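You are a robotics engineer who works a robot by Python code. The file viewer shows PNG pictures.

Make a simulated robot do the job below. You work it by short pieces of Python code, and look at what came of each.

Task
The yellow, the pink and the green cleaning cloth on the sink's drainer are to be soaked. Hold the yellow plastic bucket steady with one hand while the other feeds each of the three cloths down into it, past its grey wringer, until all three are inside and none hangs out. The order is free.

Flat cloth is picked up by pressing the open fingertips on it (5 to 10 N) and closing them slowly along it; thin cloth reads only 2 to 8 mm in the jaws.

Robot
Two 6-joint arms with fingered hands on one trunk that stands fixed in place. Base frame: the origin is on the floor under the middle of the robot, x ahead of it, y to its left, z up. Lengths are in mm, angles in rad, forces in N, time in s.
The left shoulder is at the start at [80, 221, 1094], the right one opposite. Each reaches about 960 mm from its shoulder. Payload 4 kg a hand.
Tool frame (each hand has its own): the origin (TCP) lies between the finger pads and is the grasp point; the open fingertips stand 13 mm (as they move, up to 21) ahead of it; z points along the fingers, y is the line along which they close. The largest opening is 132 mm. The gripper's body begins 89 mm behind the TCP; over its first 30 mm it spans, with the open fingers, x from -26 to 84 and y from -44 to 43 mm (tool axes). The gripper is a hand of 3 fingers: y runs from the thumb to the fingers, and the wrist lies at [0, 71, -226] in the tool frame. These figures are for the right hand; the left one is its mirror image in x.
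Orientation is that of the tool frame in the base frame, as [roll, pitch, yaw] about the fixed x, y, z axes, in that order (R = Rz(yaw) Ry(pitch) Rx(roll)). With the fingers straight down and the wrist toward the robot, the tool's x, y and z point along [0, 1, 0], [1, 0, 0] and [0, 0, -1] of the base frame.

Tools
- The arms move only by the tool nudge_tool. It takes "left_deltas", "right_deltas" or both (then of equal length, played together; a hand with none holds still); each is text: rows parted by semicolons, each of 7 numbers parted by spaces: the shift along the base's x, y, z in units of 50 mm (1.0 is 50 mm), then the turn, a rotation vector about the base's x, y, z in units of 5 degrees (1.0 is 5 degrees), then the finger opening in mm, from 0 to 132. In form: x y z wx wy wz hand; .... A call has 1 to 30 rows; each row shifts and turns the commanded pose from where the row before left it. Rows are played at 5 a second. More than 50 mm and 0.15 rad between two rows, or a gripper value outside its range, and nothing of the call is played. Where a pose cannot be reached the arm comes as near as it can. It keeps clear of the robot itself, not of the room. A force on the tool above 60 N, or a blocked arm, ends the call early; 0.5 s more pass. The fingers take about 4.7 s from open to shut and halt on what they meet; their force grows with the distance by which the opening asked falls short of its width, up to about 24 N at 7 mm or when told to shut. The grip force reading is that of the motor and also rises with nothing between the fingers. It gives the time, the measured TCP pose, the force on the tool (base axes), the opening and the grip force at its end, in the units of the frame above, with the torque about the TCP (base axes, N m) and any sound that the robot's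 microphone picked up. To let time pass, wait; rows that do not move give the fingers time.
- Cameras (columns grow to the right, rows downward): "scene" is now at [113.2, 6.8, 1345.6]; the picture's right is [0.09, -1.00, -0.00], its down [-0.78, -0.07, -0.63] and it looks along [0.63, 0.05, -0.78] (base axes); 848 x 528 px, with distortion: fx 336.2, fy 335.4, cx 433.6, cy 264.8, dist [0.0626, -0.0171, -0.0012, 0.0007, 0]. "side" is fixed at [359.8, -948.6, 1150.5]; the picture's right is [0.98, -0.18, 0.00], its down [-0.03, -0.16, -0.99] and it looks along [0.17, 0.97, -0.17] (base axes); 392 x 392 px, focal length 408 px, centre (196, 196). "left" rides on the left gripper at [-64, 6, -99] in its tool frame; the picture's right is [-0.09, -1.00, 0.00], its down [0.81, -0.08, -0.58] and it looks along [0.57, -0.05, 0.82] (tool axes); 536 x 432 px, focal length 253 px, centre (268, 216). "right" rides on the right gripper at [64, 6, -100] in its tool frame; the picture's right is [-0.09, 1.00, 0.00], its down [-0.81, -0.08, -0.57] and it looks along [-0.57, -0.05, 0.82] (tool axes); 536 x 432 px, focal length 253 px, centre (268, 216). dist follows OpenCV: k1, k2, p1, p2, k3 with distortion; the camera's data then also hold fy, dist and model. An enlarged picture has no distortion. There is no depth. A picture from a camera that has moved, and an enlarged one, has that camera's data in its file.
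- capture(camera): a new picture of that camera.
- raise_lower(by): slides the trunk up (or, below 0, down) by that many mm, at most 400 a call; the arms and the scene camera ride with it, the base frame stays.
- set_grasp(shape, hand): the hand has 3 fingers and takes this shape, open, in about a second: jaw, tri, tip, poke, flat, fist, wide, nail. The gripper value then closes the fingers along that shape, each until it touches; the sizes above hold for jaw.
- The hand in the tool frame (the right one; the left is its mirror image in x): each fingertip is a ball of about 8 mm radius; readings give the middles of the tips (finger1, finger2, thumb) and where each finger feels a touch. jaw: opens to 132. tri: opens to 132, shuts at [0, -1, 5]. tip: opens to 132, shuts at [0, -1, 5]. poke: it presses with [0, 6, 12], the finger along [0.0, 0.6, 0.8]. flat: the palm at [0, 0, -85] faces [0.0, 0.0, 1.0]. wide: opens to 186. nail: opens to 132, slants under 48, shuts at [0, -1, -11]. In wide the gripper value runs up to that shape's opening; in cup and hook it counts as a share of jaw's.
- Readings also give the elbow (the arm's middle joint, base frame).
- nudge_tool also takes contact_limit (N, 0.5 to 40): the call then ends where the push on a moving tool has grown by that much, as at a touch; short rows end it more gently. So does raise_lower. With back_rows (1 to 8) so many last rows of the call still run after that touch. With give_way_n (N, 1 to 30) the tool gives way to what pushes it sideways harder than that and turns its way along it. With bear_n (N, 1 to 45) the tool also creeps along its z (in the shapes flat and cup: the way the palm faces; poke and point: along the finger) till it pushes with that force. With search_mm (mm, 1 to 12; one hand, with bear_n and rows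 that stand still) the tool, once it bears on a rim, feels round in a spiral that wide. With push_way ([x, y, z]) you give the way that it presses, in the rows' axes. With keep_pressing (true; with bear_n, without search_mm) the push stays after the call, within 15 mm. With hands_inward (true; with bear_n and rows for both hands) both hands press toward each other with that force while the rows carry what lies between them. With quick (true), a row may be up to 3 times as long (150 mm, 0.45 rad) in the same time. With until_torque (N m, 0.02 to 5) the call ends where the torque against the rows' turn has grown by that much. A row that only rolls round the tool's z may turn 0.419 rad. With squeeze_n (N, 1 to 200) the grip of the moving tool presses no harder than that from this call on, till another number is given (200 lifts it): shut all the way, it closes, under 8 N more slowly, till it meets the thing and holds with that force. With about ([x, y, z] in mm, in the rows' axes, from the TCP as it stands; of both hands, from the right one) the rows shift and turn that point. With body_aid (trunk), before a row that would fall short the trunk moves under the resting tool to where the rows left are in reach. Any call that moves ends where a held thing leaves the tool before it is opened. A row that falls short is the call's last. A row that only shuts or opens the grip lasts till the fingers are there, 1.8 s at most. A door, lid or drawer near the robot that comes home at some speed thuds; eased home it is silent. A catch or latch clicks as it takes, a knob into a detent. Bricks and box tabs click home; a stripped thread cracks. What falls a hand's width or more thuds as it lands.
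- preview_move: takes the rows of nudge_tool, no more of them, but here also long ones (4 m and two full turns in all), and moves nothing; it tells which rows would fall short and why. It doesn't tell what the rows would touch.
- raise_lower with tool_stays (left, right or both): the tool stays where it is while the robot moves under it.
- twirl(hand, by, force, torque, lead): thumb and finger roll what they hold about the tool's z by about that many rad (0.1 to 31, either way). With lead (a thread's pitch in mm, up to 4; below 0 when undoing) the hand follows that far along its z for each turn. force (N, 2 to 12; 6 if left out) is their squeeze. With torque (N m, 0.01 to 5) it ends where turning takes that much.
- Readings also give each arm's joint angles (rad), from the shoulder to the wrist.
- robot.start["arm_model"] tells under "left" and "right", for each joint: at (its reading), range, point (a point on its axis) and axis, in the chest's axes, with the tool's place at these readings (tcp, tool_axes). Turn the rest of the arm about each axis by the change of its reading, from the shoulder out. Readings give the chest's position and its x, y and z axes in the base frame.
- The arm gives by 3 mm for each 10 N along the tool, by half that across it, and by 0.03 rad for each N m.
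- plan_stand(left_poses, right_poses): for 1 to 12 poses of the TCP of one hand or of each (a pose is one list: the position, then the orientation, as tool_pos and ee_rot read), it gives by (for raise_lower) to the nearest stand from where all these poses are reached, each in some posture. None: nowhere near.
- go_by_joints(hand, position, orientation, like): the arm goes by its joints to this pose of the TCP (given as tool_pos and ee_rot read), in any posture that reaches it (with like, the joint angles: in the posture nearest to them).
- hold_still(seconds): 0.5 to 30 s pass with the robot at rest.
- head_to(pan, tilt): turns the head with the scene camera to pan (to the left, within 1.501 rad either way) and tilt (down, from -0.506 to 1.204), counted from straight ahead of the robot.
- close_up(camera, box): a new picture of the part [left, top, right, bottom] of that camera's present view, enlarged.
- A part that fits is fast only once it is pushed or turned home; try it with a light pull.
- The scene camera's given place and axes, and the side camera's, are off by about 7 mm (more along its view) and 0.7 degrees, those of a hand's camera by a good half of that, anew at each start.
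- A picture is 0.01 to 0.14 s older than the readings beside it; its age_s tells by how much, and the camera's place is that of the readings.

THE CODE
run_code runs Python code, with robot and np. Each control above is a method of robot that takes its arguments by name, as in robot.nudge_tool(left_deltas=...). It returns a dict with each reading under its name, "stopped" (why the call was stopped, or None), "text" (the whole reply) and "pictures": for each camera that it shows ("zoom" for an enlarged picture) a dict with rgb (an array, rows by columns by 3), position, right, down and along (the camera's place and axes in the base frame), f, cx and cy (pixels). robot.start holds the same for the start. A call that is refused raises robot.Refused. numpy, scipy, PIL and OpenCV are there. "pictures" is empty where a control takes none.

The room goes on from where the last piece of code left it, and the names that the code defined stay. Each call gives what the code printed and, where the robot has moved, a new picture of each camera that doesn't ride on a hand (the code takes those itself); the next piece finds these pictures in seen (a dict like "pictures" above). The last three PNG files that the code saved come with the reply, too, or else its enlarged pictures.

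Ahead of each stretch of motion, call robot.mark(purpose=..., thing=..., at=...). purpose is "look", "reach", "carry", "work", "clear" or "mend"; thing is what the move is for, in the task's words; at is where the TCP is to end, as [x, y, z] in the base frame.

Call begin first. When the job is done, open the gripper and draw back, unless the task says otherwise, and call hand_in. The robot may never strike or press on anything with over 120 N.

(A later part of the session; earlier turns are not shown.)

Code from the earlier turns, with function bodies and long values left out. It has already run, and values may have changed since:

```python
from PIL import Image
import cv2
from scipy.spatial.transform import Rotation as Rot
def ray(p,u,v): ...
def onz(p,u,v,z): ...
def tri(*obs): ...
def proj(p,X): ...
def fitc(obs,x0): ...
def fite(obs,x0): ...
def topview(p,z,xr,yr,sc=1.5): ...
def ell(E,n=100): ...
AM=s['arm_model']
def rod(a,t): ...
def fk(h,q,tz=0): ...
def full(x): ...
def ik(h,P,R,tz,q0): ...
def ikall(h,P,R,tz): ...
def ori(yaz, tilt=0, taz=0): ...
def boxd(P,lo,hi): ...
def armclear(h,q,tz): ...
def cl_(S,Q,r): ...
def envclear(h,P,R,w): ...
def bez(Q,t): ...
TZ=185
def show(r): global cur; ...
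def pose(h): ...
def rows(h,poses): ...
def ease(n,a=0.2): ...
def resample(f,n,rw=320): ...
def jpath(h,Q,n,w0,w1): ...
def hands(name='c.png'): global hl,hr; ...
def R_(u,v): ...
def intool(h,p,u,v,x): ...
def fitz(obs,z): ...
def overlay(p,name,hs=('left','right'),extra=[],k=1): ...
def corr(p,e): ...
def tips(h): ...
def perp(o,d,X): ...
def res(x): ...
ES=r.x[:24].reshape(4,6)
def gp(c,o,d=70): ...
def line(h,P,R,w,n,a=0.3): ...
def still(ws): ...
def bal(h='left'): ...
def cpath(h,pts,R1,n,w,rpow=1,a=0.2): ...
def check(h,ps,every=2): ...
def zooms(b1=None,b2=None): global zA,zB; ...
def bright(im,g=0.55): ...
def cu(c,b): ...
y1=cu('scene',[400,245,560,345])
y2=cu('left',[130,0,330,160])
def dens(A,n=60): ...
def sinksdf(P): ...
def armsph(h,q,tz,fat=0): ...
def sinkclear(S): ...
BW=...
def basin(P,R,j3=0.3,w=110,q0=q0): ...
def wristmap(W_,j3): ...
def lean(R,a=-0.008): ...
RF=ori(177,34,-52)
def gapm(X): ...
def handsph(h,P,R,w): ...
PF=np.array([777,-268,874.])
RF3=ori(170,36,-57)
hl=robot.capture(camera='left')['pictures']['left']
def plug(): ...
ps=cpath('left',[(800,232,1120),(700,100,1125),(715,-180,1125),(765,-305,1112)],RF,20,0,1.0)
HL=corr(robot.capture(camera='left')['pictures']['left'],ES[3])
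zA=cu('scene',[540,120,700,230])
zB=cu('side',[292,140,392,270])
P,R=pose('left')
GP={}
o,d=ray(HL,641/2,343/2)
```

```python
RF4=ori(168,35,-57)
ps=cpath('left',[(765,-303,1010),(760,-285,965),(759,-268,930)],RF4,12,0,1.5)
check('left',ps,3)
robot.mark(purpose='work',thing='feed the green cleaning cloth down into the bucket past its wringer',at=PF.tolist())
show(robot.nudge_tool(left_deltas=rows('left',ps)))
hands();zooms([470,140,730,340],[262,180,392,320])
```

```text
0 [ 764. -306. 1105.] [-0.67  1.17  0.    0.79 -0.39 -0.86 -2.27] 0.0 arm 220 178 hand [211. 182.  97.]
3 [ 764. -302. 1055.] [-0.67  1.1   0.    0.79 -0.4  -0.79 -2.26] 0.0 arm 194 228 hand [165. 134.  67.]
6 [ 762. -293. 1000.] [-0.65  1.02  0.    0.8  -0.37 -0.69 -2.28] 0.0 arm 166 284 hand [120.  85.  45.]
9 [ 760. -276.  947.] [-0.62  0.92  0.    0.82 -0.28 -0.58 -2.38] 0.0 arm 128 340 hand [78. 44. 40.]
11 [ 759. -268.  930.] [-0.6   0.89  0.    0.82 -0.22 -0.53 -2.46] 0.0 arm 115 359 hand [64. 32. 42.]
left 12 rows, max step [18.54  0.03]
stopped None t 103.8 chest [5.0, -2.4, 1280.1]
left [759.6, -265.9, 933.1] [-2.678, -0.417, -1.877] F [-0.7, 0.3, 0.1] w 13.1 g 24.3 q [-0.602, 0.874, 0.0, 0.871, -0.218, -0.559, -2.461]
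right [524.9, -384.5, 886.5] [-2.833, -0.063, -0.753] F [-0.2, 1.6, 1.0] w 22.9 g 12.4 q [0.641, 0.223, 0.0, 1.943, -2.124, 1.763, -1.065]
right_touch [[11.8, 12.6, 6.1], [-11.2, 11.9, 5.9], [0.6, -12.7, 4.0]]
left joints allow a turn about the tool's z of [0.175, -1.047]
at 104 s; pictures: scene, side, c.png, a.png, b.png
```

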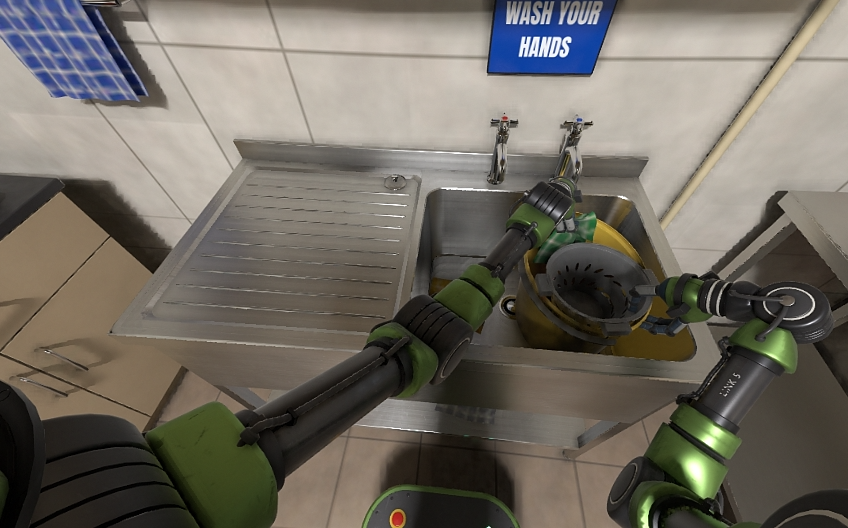

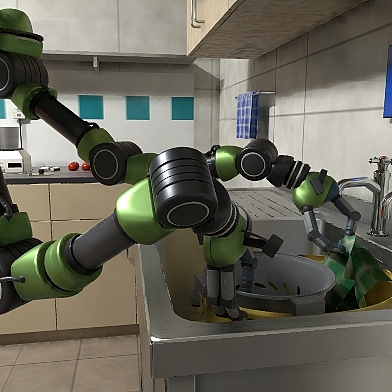

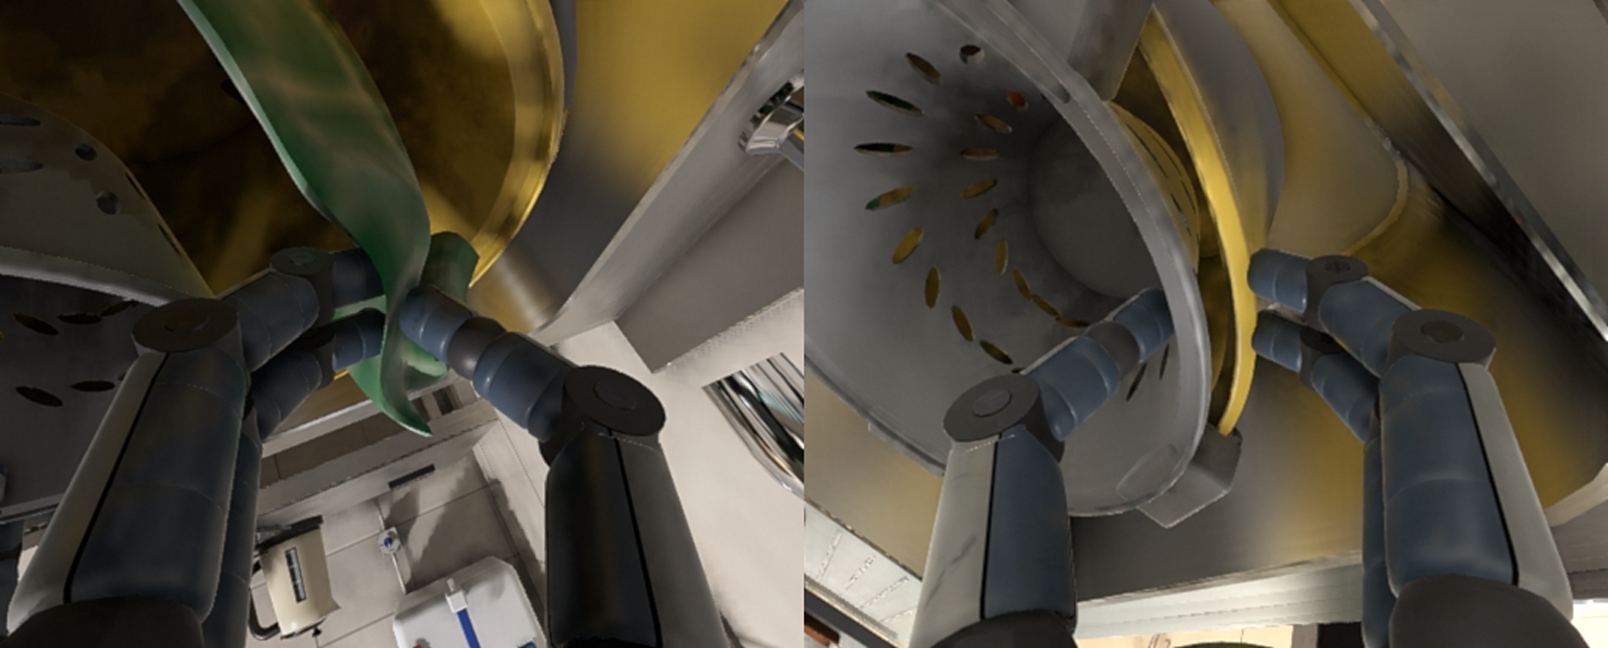

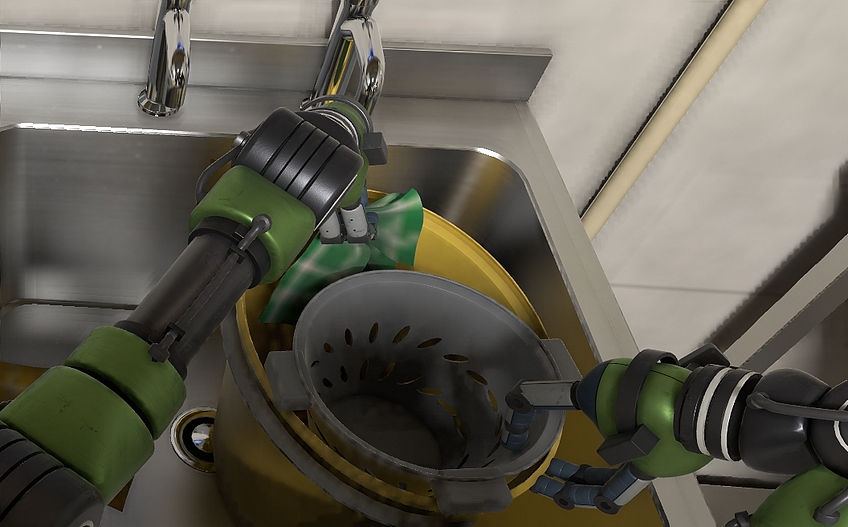

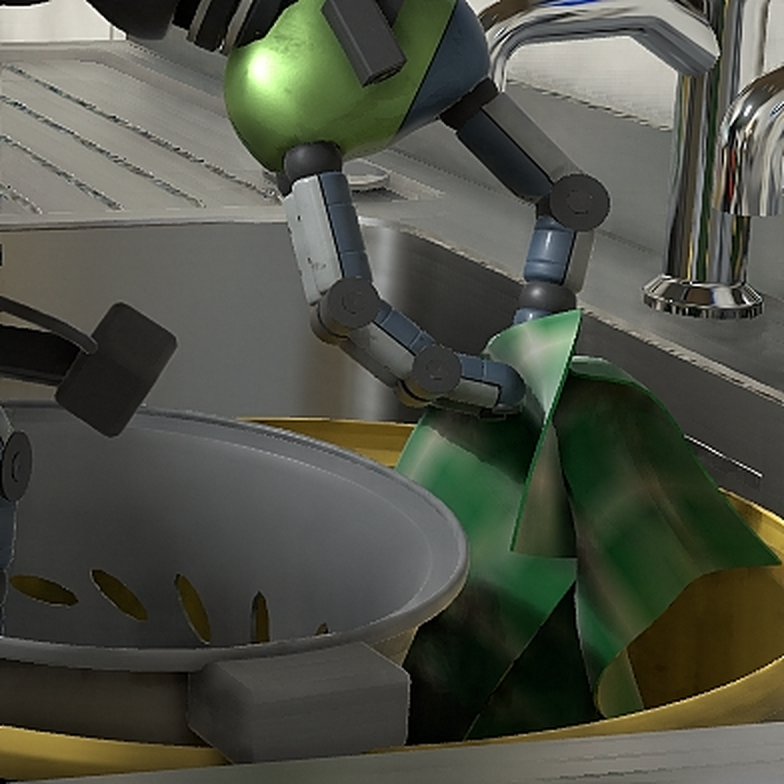

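```python
X,e=tri((zB,780/2,563/2),(corr(hl,ES[3]),479/1.5,256/1.5));print(X,e,gapm(X))
ps=cpath('left',[(761,-266,905),(775,-267,873)],RF3,7,0,1.0,0.3);check('left',ps,2);print(envclear('left',[775,-267,873],RF3,42))
show(robot.nudge_tool(left_deltas=rows('left',ps)))
zooms([470,140,730,340],[242,180,392,330]);Image.open('b.png').save('d.png')
if not cur['stopped']:
    robot.mark(purpose='clear',thing='green cleaning cloth',at=cur['left_tool_pos'])
    show(robot.nudge_tool(left_deltas=still([42,42,42])))
z=cu('side',[242,180,392,330]);Image.fromarray(np.hstack([np.array(Image.open('d.png')),cv2.resize(z['rgb'],(784,784))])).save('b.png')
z=cu('scene',[470,160,730,360]);Image.fromarray(z['rgb']).save('a.png')
hands()
```

```text
[ 818.6 -329.2  884.8] [0.5, 0.5] in rim 9, off wringer 113
0 [ 760. -266.  928.] [-0.6   0.89  0.    0.83 -0.22 -0.53 -2.45] 0.0 arm 113 361 hand [61. 31. 43.]
2 [ 763. -266.  907.] [-0.6   0.9   0.    0.74 -0.26 -0.46 -2.4 ] 0.0 arm 109 381 hand [52. 20. 45.]
4 [ 769. -267.  887.] [-0.59  0.94  0.    0.6  -0.33 -0.36 -2.32] 0.0 arm 111 401 hand [36. 13. 51.]
6 [ 775. -267.  873.] [-0.59  1.    0.    0.43 -0.45 -0.27 -2.18] 0.0 arm 122 413 hand [22. 16. 57.]
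[20.  9. 49.]
left 7 rows, max step [10.55  0.01]
stopped None t 105.8 chest [5.0, -2.6, 1280.1]
left [775.0, -268.7, 871.4] [-2.685, -0.44, -1.851] F [-1.2, 0.1, -0.2] w 13.1 g 23.9 q [-0.59, 0.977, 0.0, 0.49, -0.398, -0.291, -2.238]
right [524.8, -384.6, 886.5] [-2.833, -0.063, -0.755] F [0.1, 0.5, 1.2] w 22.6 g 12.1 q [0.641, 0.222, 0.0, 1.943, -2.122, 1.763, -1.065]
right_touch [[12.3, 12.7, 5.6], [-10.8, 11.8, 6.5], [1.4, -13.2, 3.8]]
left joints allow a turn about the tool's z of [0.0, -0.349]
stopped None t 107.3 chest [5.0, -2.6, 1280.1]
left [774.9, -268.8, 871.4] [-2.685, -0.44, -1.851] F [0.5, 0.5, -0.3] w 41.1 g 0.1 q [-0.59, 0.977, 0.0, 0.49, -0.398, -0.291, -2.238]
right [524.9, -384.6, 886.5] [-2.833, -0.063, -0.755] F [0.5, 0.9, -0.1] w 22.6 g 12.3 q [0.641, 0.222, 0.0, 1.943, -2.122, 1.763, -1.065]
left_mean force [-0.11, 0.12, -0.06]
right_mean force [0.01, 0.73, 0.22]
right_touch [[11.5, 13.4, 5.0], [-10.4, 11.3, 5.8], [0.9, -13.8, 3.6]]
left joints allow a turn about the tool's z of [0.0, -0.349]
at 107 s; pictures: scene, side, b.png, a.png, c.png
```

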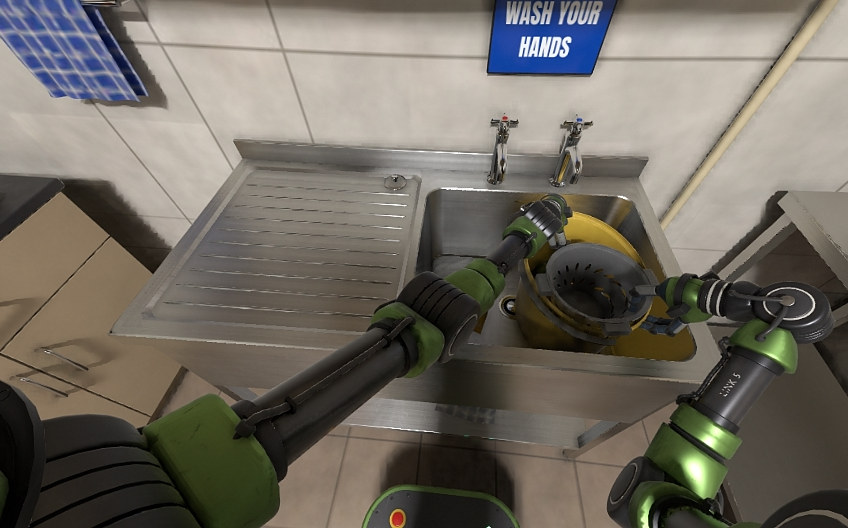

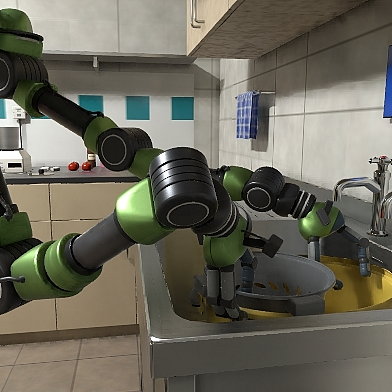

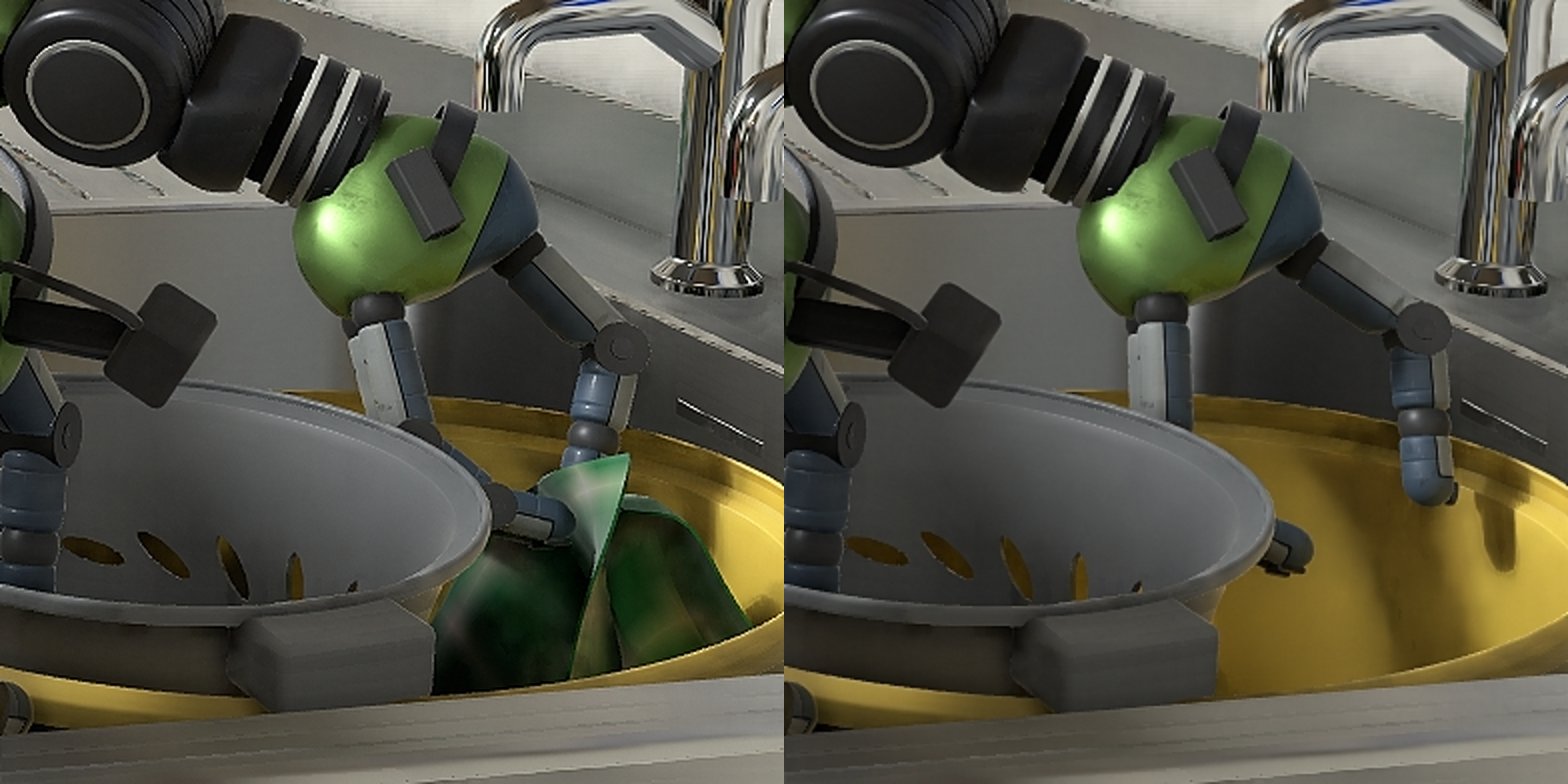

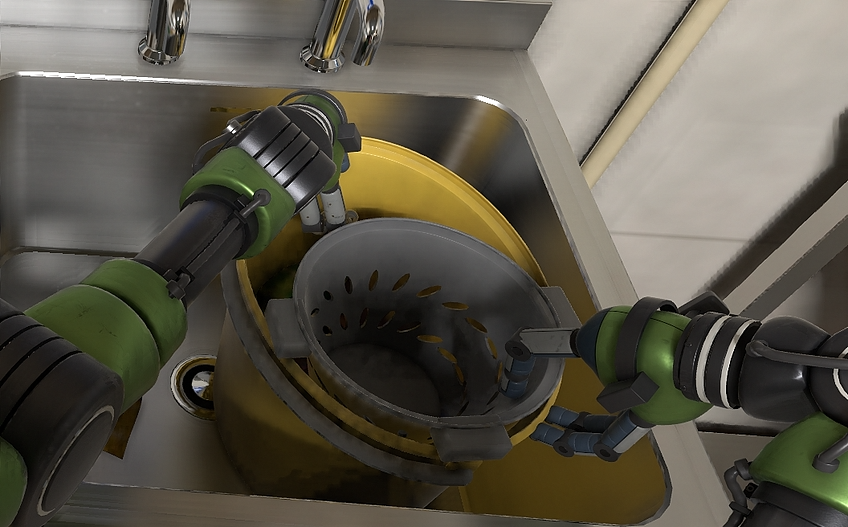

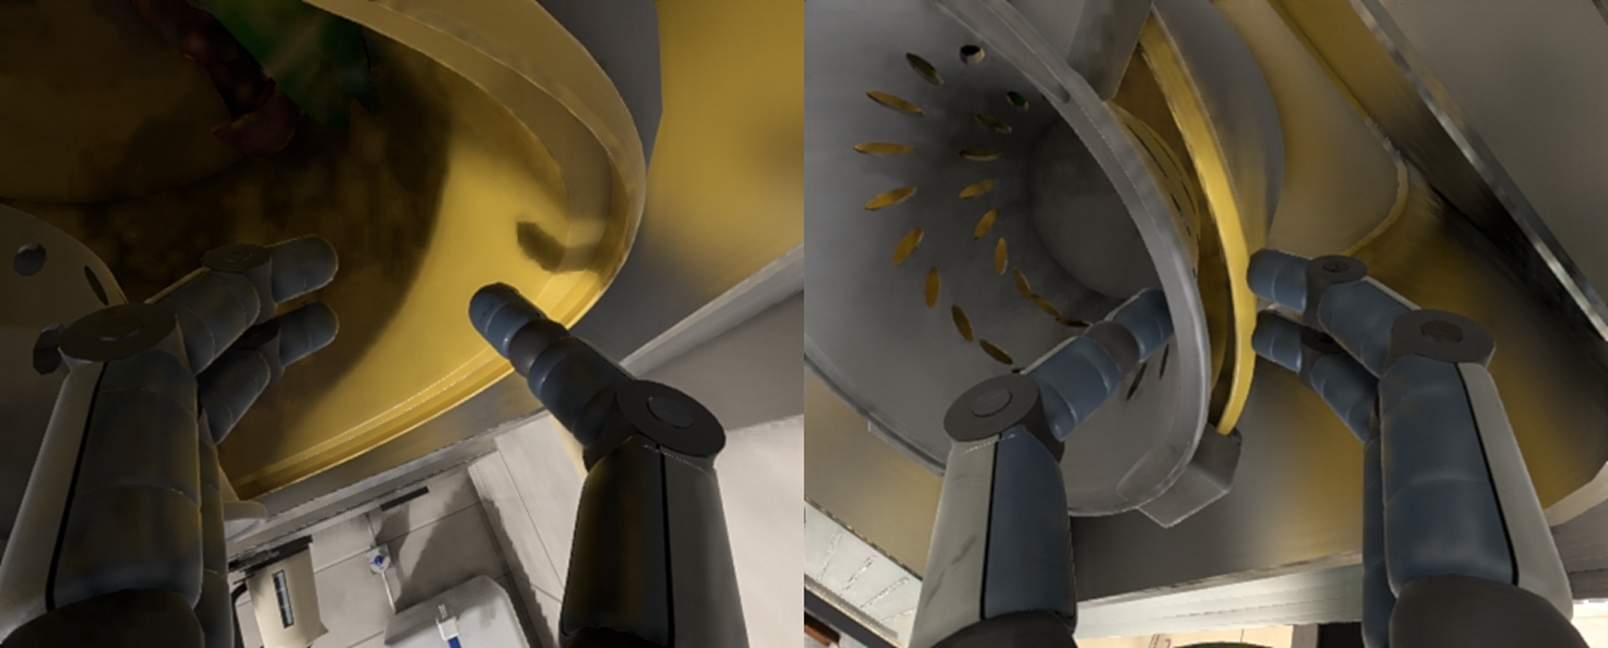

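```python
def real(h='left'):
    P,R=pose(h);Cc=np.array(cur['chest position']);Ca=np.array(cur['chest axes']).T
    sh=Cc+Ca@np.array(AM[h]['point'][1]);W_=P+R@np.array([0,70.6,-225.7]);El=np.array(cur[h+'_elbow'])
    u=(W_-sh)/np.linalg.norm(W_-sh);v=El-sh-u*((El-sh)@u)
    return sh,El,W_,np.linalg.norm(W_-sh),np.linalg.norm(El-sh),np.linalg.norm(W_-El),np.linalg.norm(v)*-np.sign(v[2])
print(real())
p,R,pts,_=fk('left',cur['left_joint angles'],TZ);print(p,pts[3],pts[5])
def longrow(P,R,w=42):
    p,R0=pose('left');return ' '.join('%.4f'%x for x in np.r_[(np.array(P)-p)/50,np.degrees(Rot.from_matrix(R@R0.T).as_rotvec())/5])+' %.1f'%w
RB=ori(182);sh=real()[0]
for x in (660,670,676,680,684,690,700,720):
    P=np.array([x,-5,619.]);W_=P+RB@np.array([0,70.6,-225.7])
    L=longrow([720,-5,900],RB)+'; '+' '.join('%.4f'%v for v in (P-[720,-5,900])/50)+' 0 0 0 42'
    print(x,np.linalg.norm(W_-sh).round(1),robot.preview_move(left_deltas=L)['text'].replace('\n',' | '))
```

```text
(array([  83.1,  218.3, 1280.5]), array([ 354.7,   37.4, 1099.3]), array([ 638.57, -153.58, 1026.52]), np.float64(715.084756289033), np.float64(373.2638957822991), np.float64(349.7876531410108), np.float64(53.49061809461789))
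[ 772.76 -266.75  874.15] [ 356.7    36.52 1100.92] [ 636.17 -150.52 1028.29]
660 705.2 every row is in reach | left fingertips at the last pose, as now bent (base frame): [[630.0, 6.0, 614.0], [631.0, -18.0, 614.0], [689.0, -4.0, 614.0]]
670 712.4 every row is in reach | left fingertips at the last pose, as now bent (base frame): [[640.0, 6.0, 614.0], [641.0, -18.0, 614.0], [699.0, -4.0, 614.0]]
676 716.8 every row is in reach | left fingertips at the last pose, as now bent (base frame): [[646.0, 6.0, 614.0], [647.0, -18.0, 614.0], [705.0, -4.0, 614.0]]
680 719.7 every row is in reach | left fingertips at the last pose, as now bent (base frame): [[650.0, 6.0, 614.0], [651.0, -18.0, 614.0], [709.0, -4.0, 614.0]]
684 722.6 every row is in reach | left fingertips at the last pose, as now bent (base frame): [[654.0, 6.0, 614.0], [655.0, -18.0, 614.0], [713.0, -4.0, 614.0]]
690 727.0 left hand would fall short: row 2 (row 2: the arm is stretched; short by 8.0 mm and 0.0 rad; the last pose is in reach with the trunk moved by -150.0 mm; with body_aid the robot looks for a place from which the rows are in reach) | left fingertips at the last pose, as now bent (base frame): [[660.0, 6.0, 614.0], [661.0, -18.0, 614.0], [719.0, -4.0, 614.0]]
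700 734.4 left hand would fall short: row 2 (row 2: the arm is stretched; short by 22.0 mm and 0.0 rad; the last pose is in reach with the trunk moved by -150.0 mm; with body_aid the robot looks for a place from which the rows are in reach) | left fingertips at the last pose, as now bent (base frame): [[670.0, 6.0, 614.0], [671.0, -18.0, 614.0], [729.0, -4.0, 614.0]]
720 749.4 left hand would fall short: row 2 (row 2: the arm is stretched; short by 47.0 mm and 0.0 rad; the last pose is in reach with the trunk moved by -50.0 mm; with body_aid the robot looks for a place from which the rows are in reach) | left fingertips at the last pose, as now bent (base frame): [[690.0, 6.0, 614.0], [691.0, -18.0, 614.0], [749.0, -4.0, 614.0]]
at 107 s; pictures: scene, side
```

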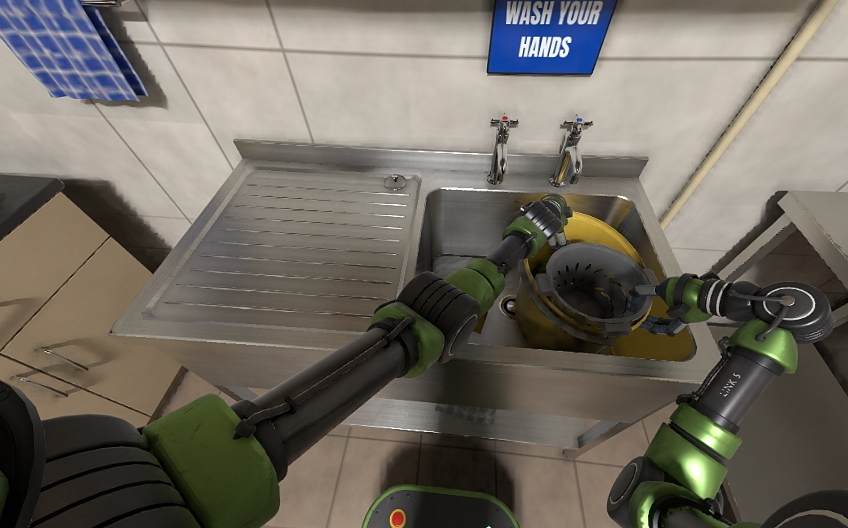

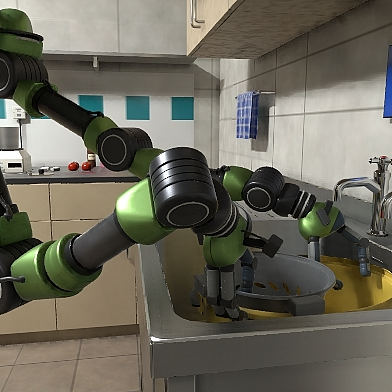

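```python
PROF=[(d,r) for a,b,r in [(30,75,37),(75,85,29),(85,180,26),(180,190,29),(190,238,40)] for d in np.linspace(a,b,8)]+[(260,36),(285,28),(310,15)]
def foreclear(sh,El,W_,rmin=0):
    hz=W_-sh;hz[2]=0;hz/=np.linalg.norm(hz);side=np.cross([0,0,1],hz)
    e=El-W_;Le=np.linalg.norm(e);e=e/Le;u=rod(side,-np.arcsin(37.6/Le))@e
    if u[2]>e[2]: u=rod(side,np.arcsin(37.6/Le))@e
    n=np.cross(u,side);t=np.linspace(0,2*np.pi,36)[:,None]
    best=min((sinksdf(W_+u*d+max(r,rmin if d<240 else 0)*(np.cos(t)*n+np.sin(t)*side)).min(),d) for d,r in PROF)
    return round(best[0]),round(best[1])
def elbow_at(sh,W_,sag):
    u=(W_-sh)/np.linalg.norm(W_-sh);dn=np.array([0,0,-1.]);dn=dn-u*(dn@u);dn/=np.linalg.norm(dn)
    return sh+u*np.sqrt(374**2-sag**2)+dn*sag
for dz in (0,20,40,60):
  for y in (-25,-10,5):
    s2=sh+[0,0,dz];x=s2[0]+np.sqrt(722**2-(s2[1]-y)**2-(s2[2]-845)**2);W_=np.array([x,y,845])
    print(dz,W_.round(),[(sag,foreclear(s2,elbow_at(s2,W_,sag),W_),foreclear(s2,elbow_at(s2,W_,sag),W_,38)[0]) for sag in (0,15,30,45)])
```

```text
0 [605. -25. 845.] [(0, (18, 197), 18), (15, (10, 204), 10), (30, (2, 204), 2), (45, (-4, 211), -4)]
0 [612. -10. 845.] [(0, (21, 204), 21), (15, (12, 204), 12), (30, (3, 211), 3), (45, (-3, 211), -3)]
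0 [618.   5. 845.] [(0, (19, 190), 19), (15, (11, 204), 11), (30, (3, 204), 3), (45, (-4, 211), -4)]
20 [588. -25. 845.] [(0, (17, 190), 17), (15, (9, 190), 9), (30, (1, 190), 1), (45, (-4, 190), -4)]
20 [595. -10. 845.] [(0, (19, 190), 19), (15, (11, 190), 11), (30, (3, 190), 3), (45, (-4, 197), -4)]
20 [601.   5. 845.] [(0, (19, 190), 19), (15, (11, 190), 11), (30, (3, 190), 3), (45, (-4, 197), -4)]
40 [569. -25. 845.] [(0, (23, 190), 13), (15, (15, 190), 6), (30, (8, 190), 0), (45, (0, 190), -4)]
40 [576. -10. 845.] [(0, (23, 190), 16), (15, (15, 190), 9), (30, (8, 190), 4), (45, (0, 190), -3)]
40 [583.   5. 845.] [(0, (23, 190), 19), (15, (15, 190), 12), (30, (8, 190), 4), (45, (0, 190), -3)]
60 [548. -25. 845.] [(0, (18, 139), 6), (15, (13, 139), 2), (30, (7, 153), -3), (45, (1, 153), -8)]
60 [556. -10. 845.] [(0, (22, 153), 10), (15, (16, 153), 4), (30, (9, 153), -1), (45, (4, 153), -5)]
60 [563.   5. 845.] [(0, (25, 153), 13), (15, (19, 153), 7), (30, (13, 153), 2), (45, (7, 190), -3)]
at 107 s; pictures: none, as the robot has not moved
```

```python
RB=lean(ori(178),-0.005)
def arc(z,y=-12,L_=723,R=None):
    R=RB if R is None else R
    sh=real()[0];o=R@np.array([0,70.6,-225.7]);x=sh[0]+np.sqrt(L_**2-(sh[1]-y-o[1])**2-(sh[2]-z-o[2])**2)-o[0];return np.array([x,y,z])
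PB=arc(700,L_=722.5);print(PB,arc(620))
ps=cpath('left',[(772,-262,1020),(690,-130,1040),(750,-5,1000),(765,-12,780),PB],RB,22,124,0.75)
ps=[(P,R,42 if i<3 else 124) for i,(P,R,w) in enumerate(ps)]
q=np.array(cur['left_joint angles'])
for i,(P,R,w) in enumerate(ps):
    w=min(124,42+max(0,i-2)*6);q,e=ik('left',P-[2,-2,-2],R,TZ,q);H=handsph('left',P,R,w);A=armsph('left',q,TZ)
    print(i,P.round(),q,round(e,1),'arm',round(sinkclear(A)),'hand',round(sinkclear(H)),envclear('left',P,R,w),round(cl_(H,BW[-120:],4)))
```

```text
[739.42 -12.   700.  ] [683.61 -12.   620.  ]
0 [ 775. -268.  878.] [-0.59  0.99  0.    0.5  -0.39 -0.33 -2.26] 0.0 arm 121 hand 83 [21.  7. 44.] 45
1 [ 774. -267.  891.] [-0.6   0.98  0.    0.56 -0.34 -0.41 -2.31] 0.0 arm 125 hand 85 [25. 10. 35.] 53
2 [ 772. -263.  910.] [-0.6   0.97  0.    0.65 -0.29 -0.52 -2.38] 0.0 arm 131 hand 90 [36. 17. 26.] 66
3 [ 767. -254.  935.] [-0.59  0.96  0.    0.77 -0.26 -0.66 -2.44] 0.0 arm 137 hand 99 [54. 28. 24.] 86
4 [ 760. -238.  959.] [-0.59  0.94  0.    0.9  -0.23 -0.8  -2.49] 0.0 arm 139 hand 114 [65. 41. 31.] 98
5 [ 753. -216.  977.] [-0.57  0.91  0.    1.02 -0.21 -0.93 -2.54] 0.0 arm 132 hand 128 [70. 57. 47.] 104
6 [ 746. -189.  989.] [-0.55  0.89  0.    1.12 -0.19 -1.04 -2.59] 0.0 arm 124 hand 138 [75. 71. 69.] 107
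7 [ 741. -160.  993.] [-0.52  0.86  0.    1.2  -0.17 -1.13 -2.64] 0.0 arm 116 hand 142 [80. 84. 67.] 107
8 [ 738. -131.  988.] [-0.49  0.83  0.    1.25 -0.16 -1.18 -2.68] 0.0 arm 108 hand 138 [82. 95. 45.] 105
9 [ 737. -104.  975.] [-0.46  0.81  0.    1.28 -0.15 -1.21 -2.72] 0.0 arm 100 hand 128 [ 80. 107.  29.] 99
10 [738. -81. 957.] [-0.43  0.78  0.    1.28 -0.14 -1.21 -2.74] 0.0 arm 94 hand 114 [ 80. 119.  23.] 91
11 [741. -62. 934.] [-0.4   0.76  0.    1.26 -0.14 -1.19 -2.77] 0.0 arm 88 hand 99 [ 83. 131.  30.] 84
12 [743. -47. 909.] [-0.38  0.74  0.    1.22 -0.14 -1.16 -2.78] 0.0 arm 84 hand 87 [ 90. 144.  42.] 81
13 [746. -35. 882.] [-0.37  0.73  0.    1.16 -0.15 -1.11 -2.79] 0.0 arm 82 hand 79 [101. 156.  62.] 84
14 [748. -26. 853.] [-0.36  0.73  0.    1.09 -0.16 -1.06 -2.79] 0.0 arm 77 hand 55 [112. 167.  70.] 91
15 [749. -20. 824.] [-0.36  0.73  0.    1.01 -0.17 -1.   -2.78] 0.0 arm 69 hand 35 [119. 176.  76.] 100
16 [750. -16. 795.] [-0.35  0.74  0.    0.91 -0.2  -0.93 -2.76] 0.0 arm 62 hand 27 [113. 178.  89.] 104
17 [749. -13. 765.] [-0.36  0.76  0.    0.78 -0.23 -0.85 -2.73] 0.0 arm 58 hand 25 [110. 179. 105.] 96
18 [747. -12. 739.] [-0.36  0.8   0.    0.64 -0.27 -0.77 -2.69] 0.0 arm 58 hand 25 [111. 182. 121.] 91
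19 [744. -12. 719.] [-0.36  0.84  0.    0.5  -0.31 -0.69 -2.64] 0.0 arm 60 hand 26 [113. 182. 132.] 90
20 [741. -12. 706.] [-0.37  0.9   0.    0.36 -0.36 -0.62 -2.58] 0.0 arm 63 hand 26 [115. 182. 141.] 91
21 [739. -12. 700.] [-0.37  0.96  0.    0.21 -0.42 -0.55 -2.52] 0.4 arm 62 hand 27 [115. 182. 145.] 91
at 107 s; pictures: none, as the robot has not moved
```

```python
ps=cpath('left',[(772,-262,1020),(675,-130,1035),(720,-5,995),(765,-12,780),PB],RB,23,124,0.75)
ps=[(P,R,42 if i<3 else 124) for i,(P,R,w) in enumerate(ps)]
c=np.array([envclear('left',P,R,min(124,42+max(0,i-2)*6)) for i,(P,R,w) in enumerate(ps)]);print(c.min(0),c[5:].min(0))
robot.mark(purpose='mend',thing='yellow cleaning cloth, dropped into the basin',at=[684,-12,620])
show(robot.nudge_tool(left_deltas=rows('left',ps)))
r_=real();print(r_,foreclear(*r_[:3]))
hl=robot.capture(camera='left')['pictures']['left'];HB1=corr(hl,ES[3]);Image.fromarray(bright(hl['rgb'],0.6)).resize((1072,864),Image.LANCZOS).save('a.png')
z=cu('scene',[340,220,560,360]);Image.fromarray(bright(z['rgb'],0.7)).save('b.png')
```

```text
[21.  7. 25.] [68. 49. 37.]
left 23 rows, max step [28.41  0.04]
stopped None t 112.6 chest [2.7, -1.2, 1278.3]
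left [740.1, -11.5, 699.7] [3.138, -0.013, -1.613] F [0.0, 0.8, 0.6] w 122.0 g 0.0 q [-0.367, 1.007, 0.0, 0.113, -0.435, -0.485, -2.491]
right [524.9, -384.7, 886.5] [-2.833, -0.063, -0.755] F [0.7, 0.7, 0.6] w 22.6 g 11.8 q [0.642, 0.223, 0.0, 1.943, -2.122, 1.765, -1.065]
right_touch [[12.7, 12.8, 5.7], [-10.7, 12.1, 5.8], [1.2, -12.8, 4.4]]
left joints allow a turn about the tool's z of [0.175, 0.0]
(array([  80.8 ,  219.7 , 1278.61]), array([ 393.7,   98.5, 1110.7]), array([670.5 ,  -5.62, 925.63]), np.float64(723.2586386704837), np.float64(375.21798326630744), np.float64(348.86631577833356), np.float64(-17.27300893871516)) (68, 75)
at 113 s; pictures: scene, side, a.png, b.png
```

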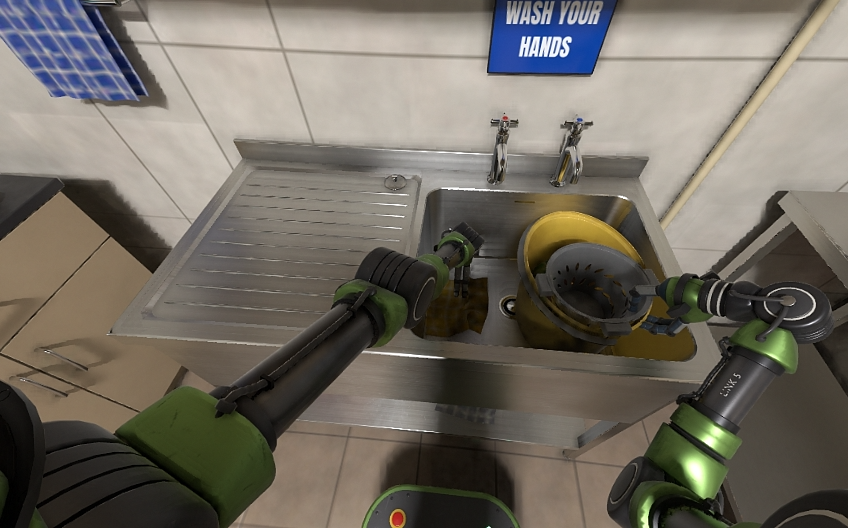

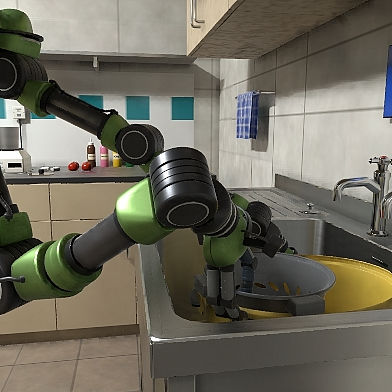

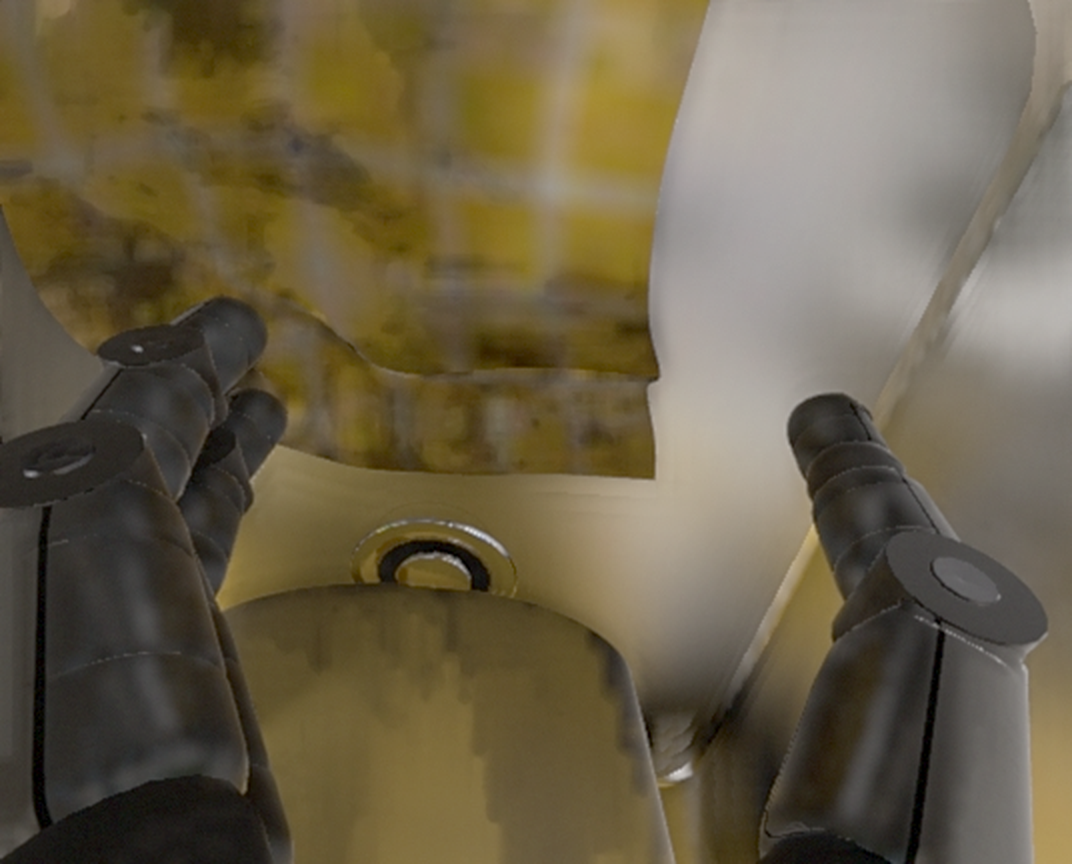

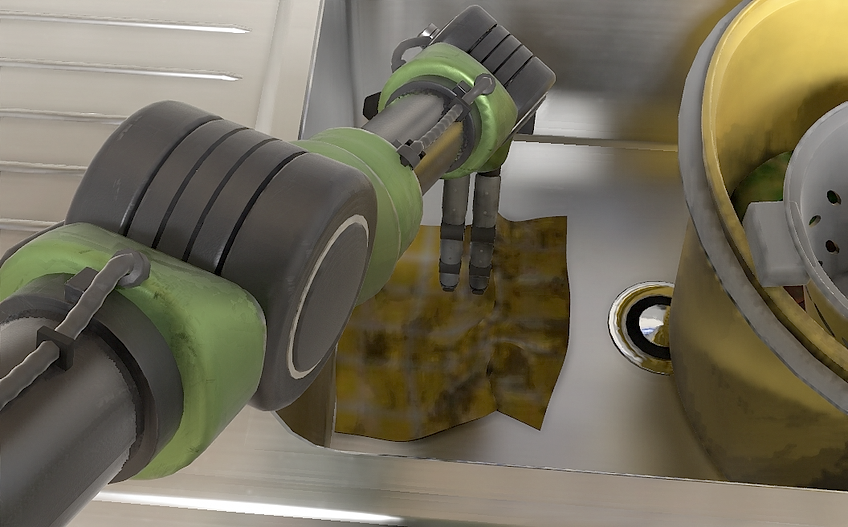

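```python
print('far right',tri((y1,700/1.5,255/1.5),(y2,609/2,478/2),(HB1,655/2,478/2)))
print('ridge far',tri((y1,540/1.5,237/1.5),(y2,641/2,331/2),(HB1,660/2,378/2)))
print('drain',tri((y1,890/1.5,486/1.5),(y2,324/2,566/2),(HB1,434/2,575/2)))
B3=np.array([(660,378),(560,369),(440,376),(390,371),(350,345),(300,310),(250,295)])/2
for a in A_ if 'A_' in globals() else np.array([(540,237),(538,300),(545,360),(552,420),(548,465),(525,520)])/1.5:
    print(min((tri((y1,*a),(HB1,*b)) for b in dens(B3,100)),key=lambda r:r[1][0]))
r_=real();PE=arc(619,-8,r_[3]);print(PE)
sh=r_[0];W_=PE+RB@np.array([0,70.6,-225.7])
print([(sag,foreclear(sh,elbow_at(sh,W_,sag),W_)) for sag in (-17,0,15,30)],sinkclear(handsph('left',PE,RB,122)))
T=np.array(cur['left_fingertips'])@RB.T+PE-[0,0,7];print(T)
im=bright(y1['rgb']).copy()
for uv in proj(y1,T): cv2.circle(im,(int(uv[0]),int(uv[1])),9,(255,0,0),2)
Image.fromarray(im).save('a.png')
```

```text
far right (array([ 802. , -100.3,  614.4]), [1.7, 3.1, 2.0])
ridge far (array([785.4, -31.2, 641.1]), [1.5, 2.5, 1.8])
drain (array([ 692.1, -176.1,  618.1]), [3.2, 4.4, 1.4])
(array([780.8, -30.3, 645. ]), [0.0, 0.0])
(array([751.5, -30.7, 641.4]), [0.1, 0.1])
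(array([723.8, -34.6, 639.2]), [0.2, 0.2])
(array([697.4, -38.2, 636.1]), [0.1, 0.1])
(array([680.5, -37.7, 629.7]), [0.2, 0.2])
(array([660.1, -29.5, 620.2]), [0.1, 0.1])
[683.5  -8.  619. ]
[(-17, (30, 204)), (0, (20, 204)), (15, (12, 211)), (30, (3, 211))] 19.87724198892802
[[613.93   6.14 607.65]
 [613.41 -17.36 607.05]
 [754.85 -10.39 608.24]]
at 113 s; pictures: a.png
```

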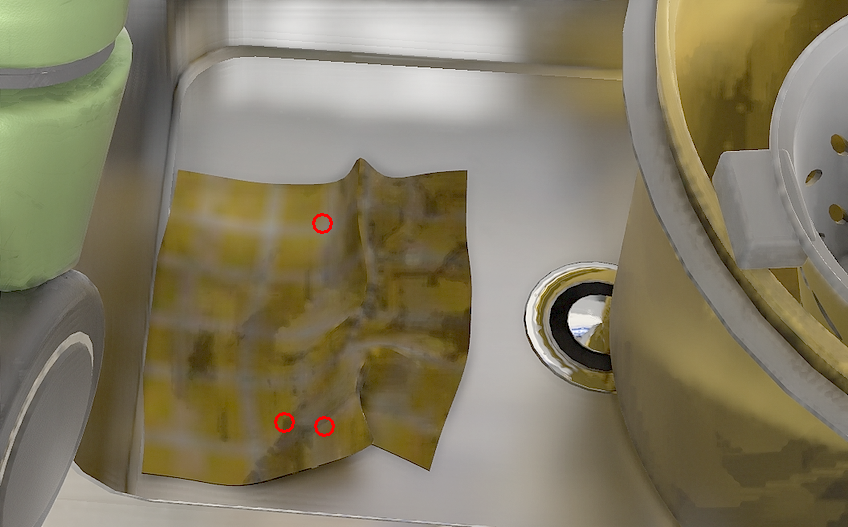

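```python
P0,R0=pose('left');L0=real()[3]
zs_=P0[2]+(646-P0[2])*ease(6,0.3)
ps=[(arc(z,P0[1]+(-8-P0[1])*(i+1)/6,L0,R0),R0,117) for i,z in enumerate(zs_)]
show(robot.nudge_tool(left_deltas=rows('left',ps)))
r_=real();print(r_[3:],foreclear(*r_[:3]))
if not cur['stopped'] and r_[6]<10:
    P0,R0=pose('left')
    ps=[(arc(z,P0[1],r_[3],R0),R0,117) for z in np.arange(P0[2]-2.5,616,-2.5)]
    show(robot.nudge_tool(left_deltas=rows('left',ps),contact_limit=5))
    r_=real();print(r_[3:],foreclear(*r_[:3]));bal()
def lefthand(g=0.6):
    global hl
    hl=robot.capture(camera='left')['pictures']['left'];Image.fromarray(bright(hl['rgb'],g)).resize((1072,864),Image.LANCZOS).save('a.png')
lefthand()
z=cu('scene',[340,220,560,360]);Image.fromarray(bright(z['rgb'],0.7)).save('b.png')
```

```text
left 6 rows, max step [13.91  0.  ]
stopped None t 114.3 chest [3.4, -1.3, 1279.9]
left [704.3, -7.7, 646.5] [3.138, -0.013, -1.611] F [-0.5, 0.0, -0.3] w 116.3 g 0.0 q [-0.382, 0.834, 0.0, 0.29, -0.447, -0.494, -2.468]
right [524.8, -384.7, 886.6] [-2.833, -0.063, -0.755] F [-0.2, 0.2, 0.1] w 22.6 g 12.0 q [0.642, 0.222, 0.0, 1.941, -2.122, 1.763, -1.066]
right_touch [[11.8, 12.9, 6.2], [-10.2, 11.9, 6.1], [1.6, -13.3, 4.0]]
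left joints allow a turn about the tool's z of [0.175, 0.0]
(np.float64(722.0606319527409), np.float64(373.7042408403938), np.float64(348.9169936580035), np.float64(14.220916975993415)) (32, 190)
at 114 s; pictures: scene, side, a.png, b.png
```

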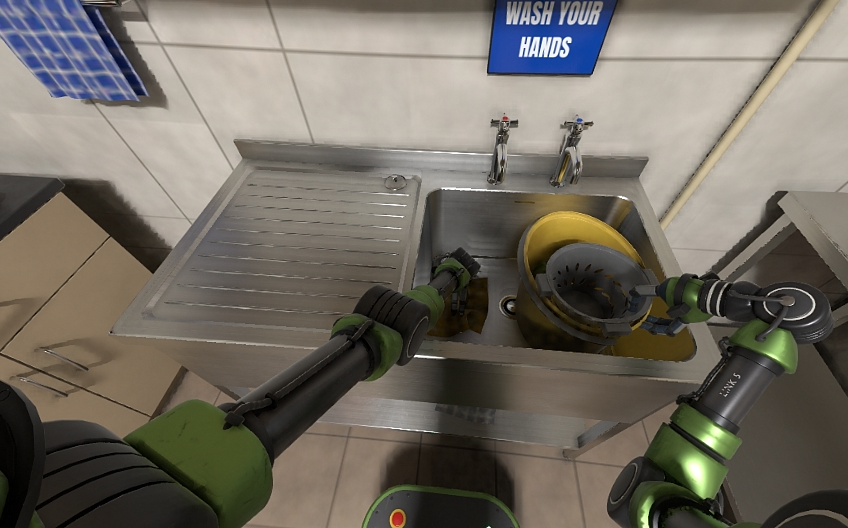

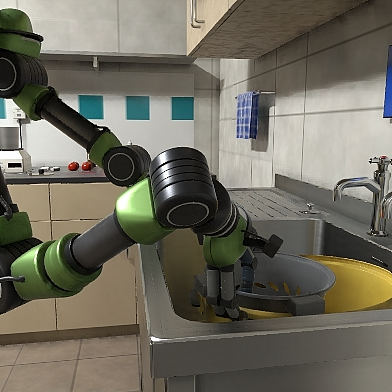

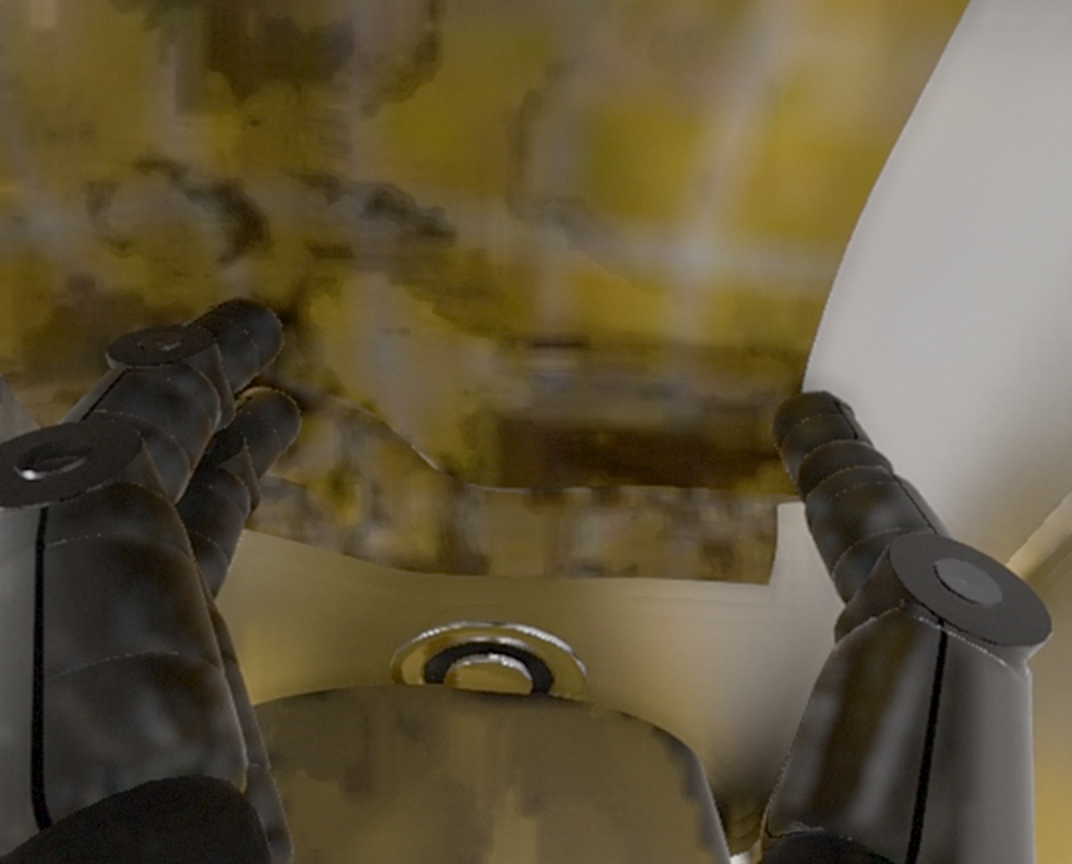

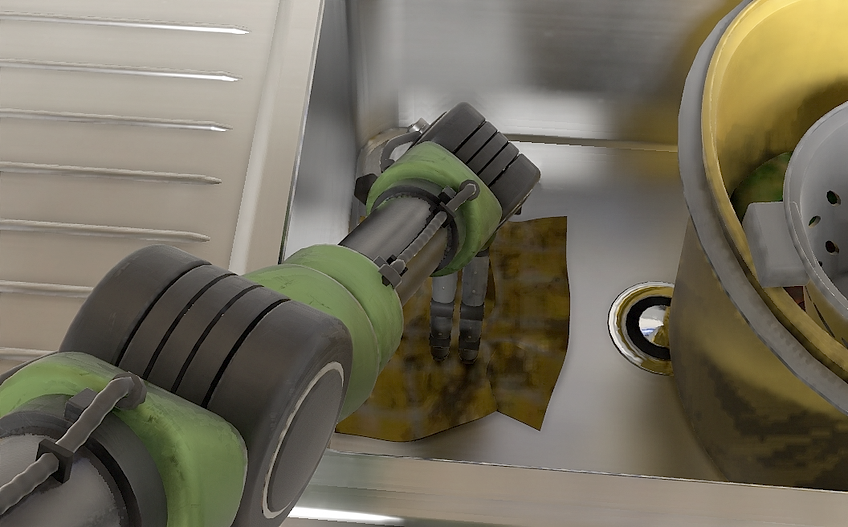

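```python
P0,R0=pose('left')
ps=[(arc(z,P0[1],722.7,R0),R0,117) for z in np.arange(P0[2]-2.5,616,-2.5)]
show(robot.nudge_tool(left_deltas=rows('left',ps),contact_limit=5))
r_=real();print(r_[3:],foreclear(*r_[:3]));bal()
lefthand()
z=cu('scene',[340,220,560,360]);Image.fromarray(bright(z['rgb'],0.7)).save('b.png')
```

```text
left 12 rows, max step [3.23 0.  ]
stopped stopped in row 9 (left hand): the force on the tool changed by as much as was asked; the commanded pose now lies on the row's line, as far along as the tool got t 116.6 chest [3.1, -1.4, 1280.0]
left [694.3, -8.5, 630.7] [3.14, -0.013, -1.611] F [-0.6, 0.7, 1.2] w 116.4 g 0.0 q [-0.391, 0.838, 0.0, 0.23, -0.51, -0.447, -2.395]
right [524.8, -384.7, 886.6] [-2.833, -0.063, -0.755] F [-0.6, 0.6, -0.5] w 22.6 g 12.7 q [0.642, 0.223, 0.0, 1.941, -2.122, 1.763, -1.066]
right_touch [[12.0, 12.7, 5.7], [-10.8, 12.4, 5.9], [1.2, -14.2, 4.5]]
left joints allow a turn about the tool's z of [0.175, 0.0]
stopped in row 9 (left hand) the force on the tool changed by as much as was asked; the commanded pose now lies on the row's line, as far along as the tool got
(np.float64(723.8211330941032), np.float64(371.89847579744054), np.float64(352.0281376382549), np.float64(6.176444031809763)) (26, 190)
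tool F [-0.66  0.63 -1.21] M [ 0.04 -0.04 -0.02] centre of push x,y [-34.4 -32. ] tips z [625.15 626.57 626.69] [[-12.1, 67.0, 5.5], [12.3, 65.9, 4.4], [-0.4, -68.0, 3.9]]
at 117 s; pictures: scene, side, a.png, b.png
```

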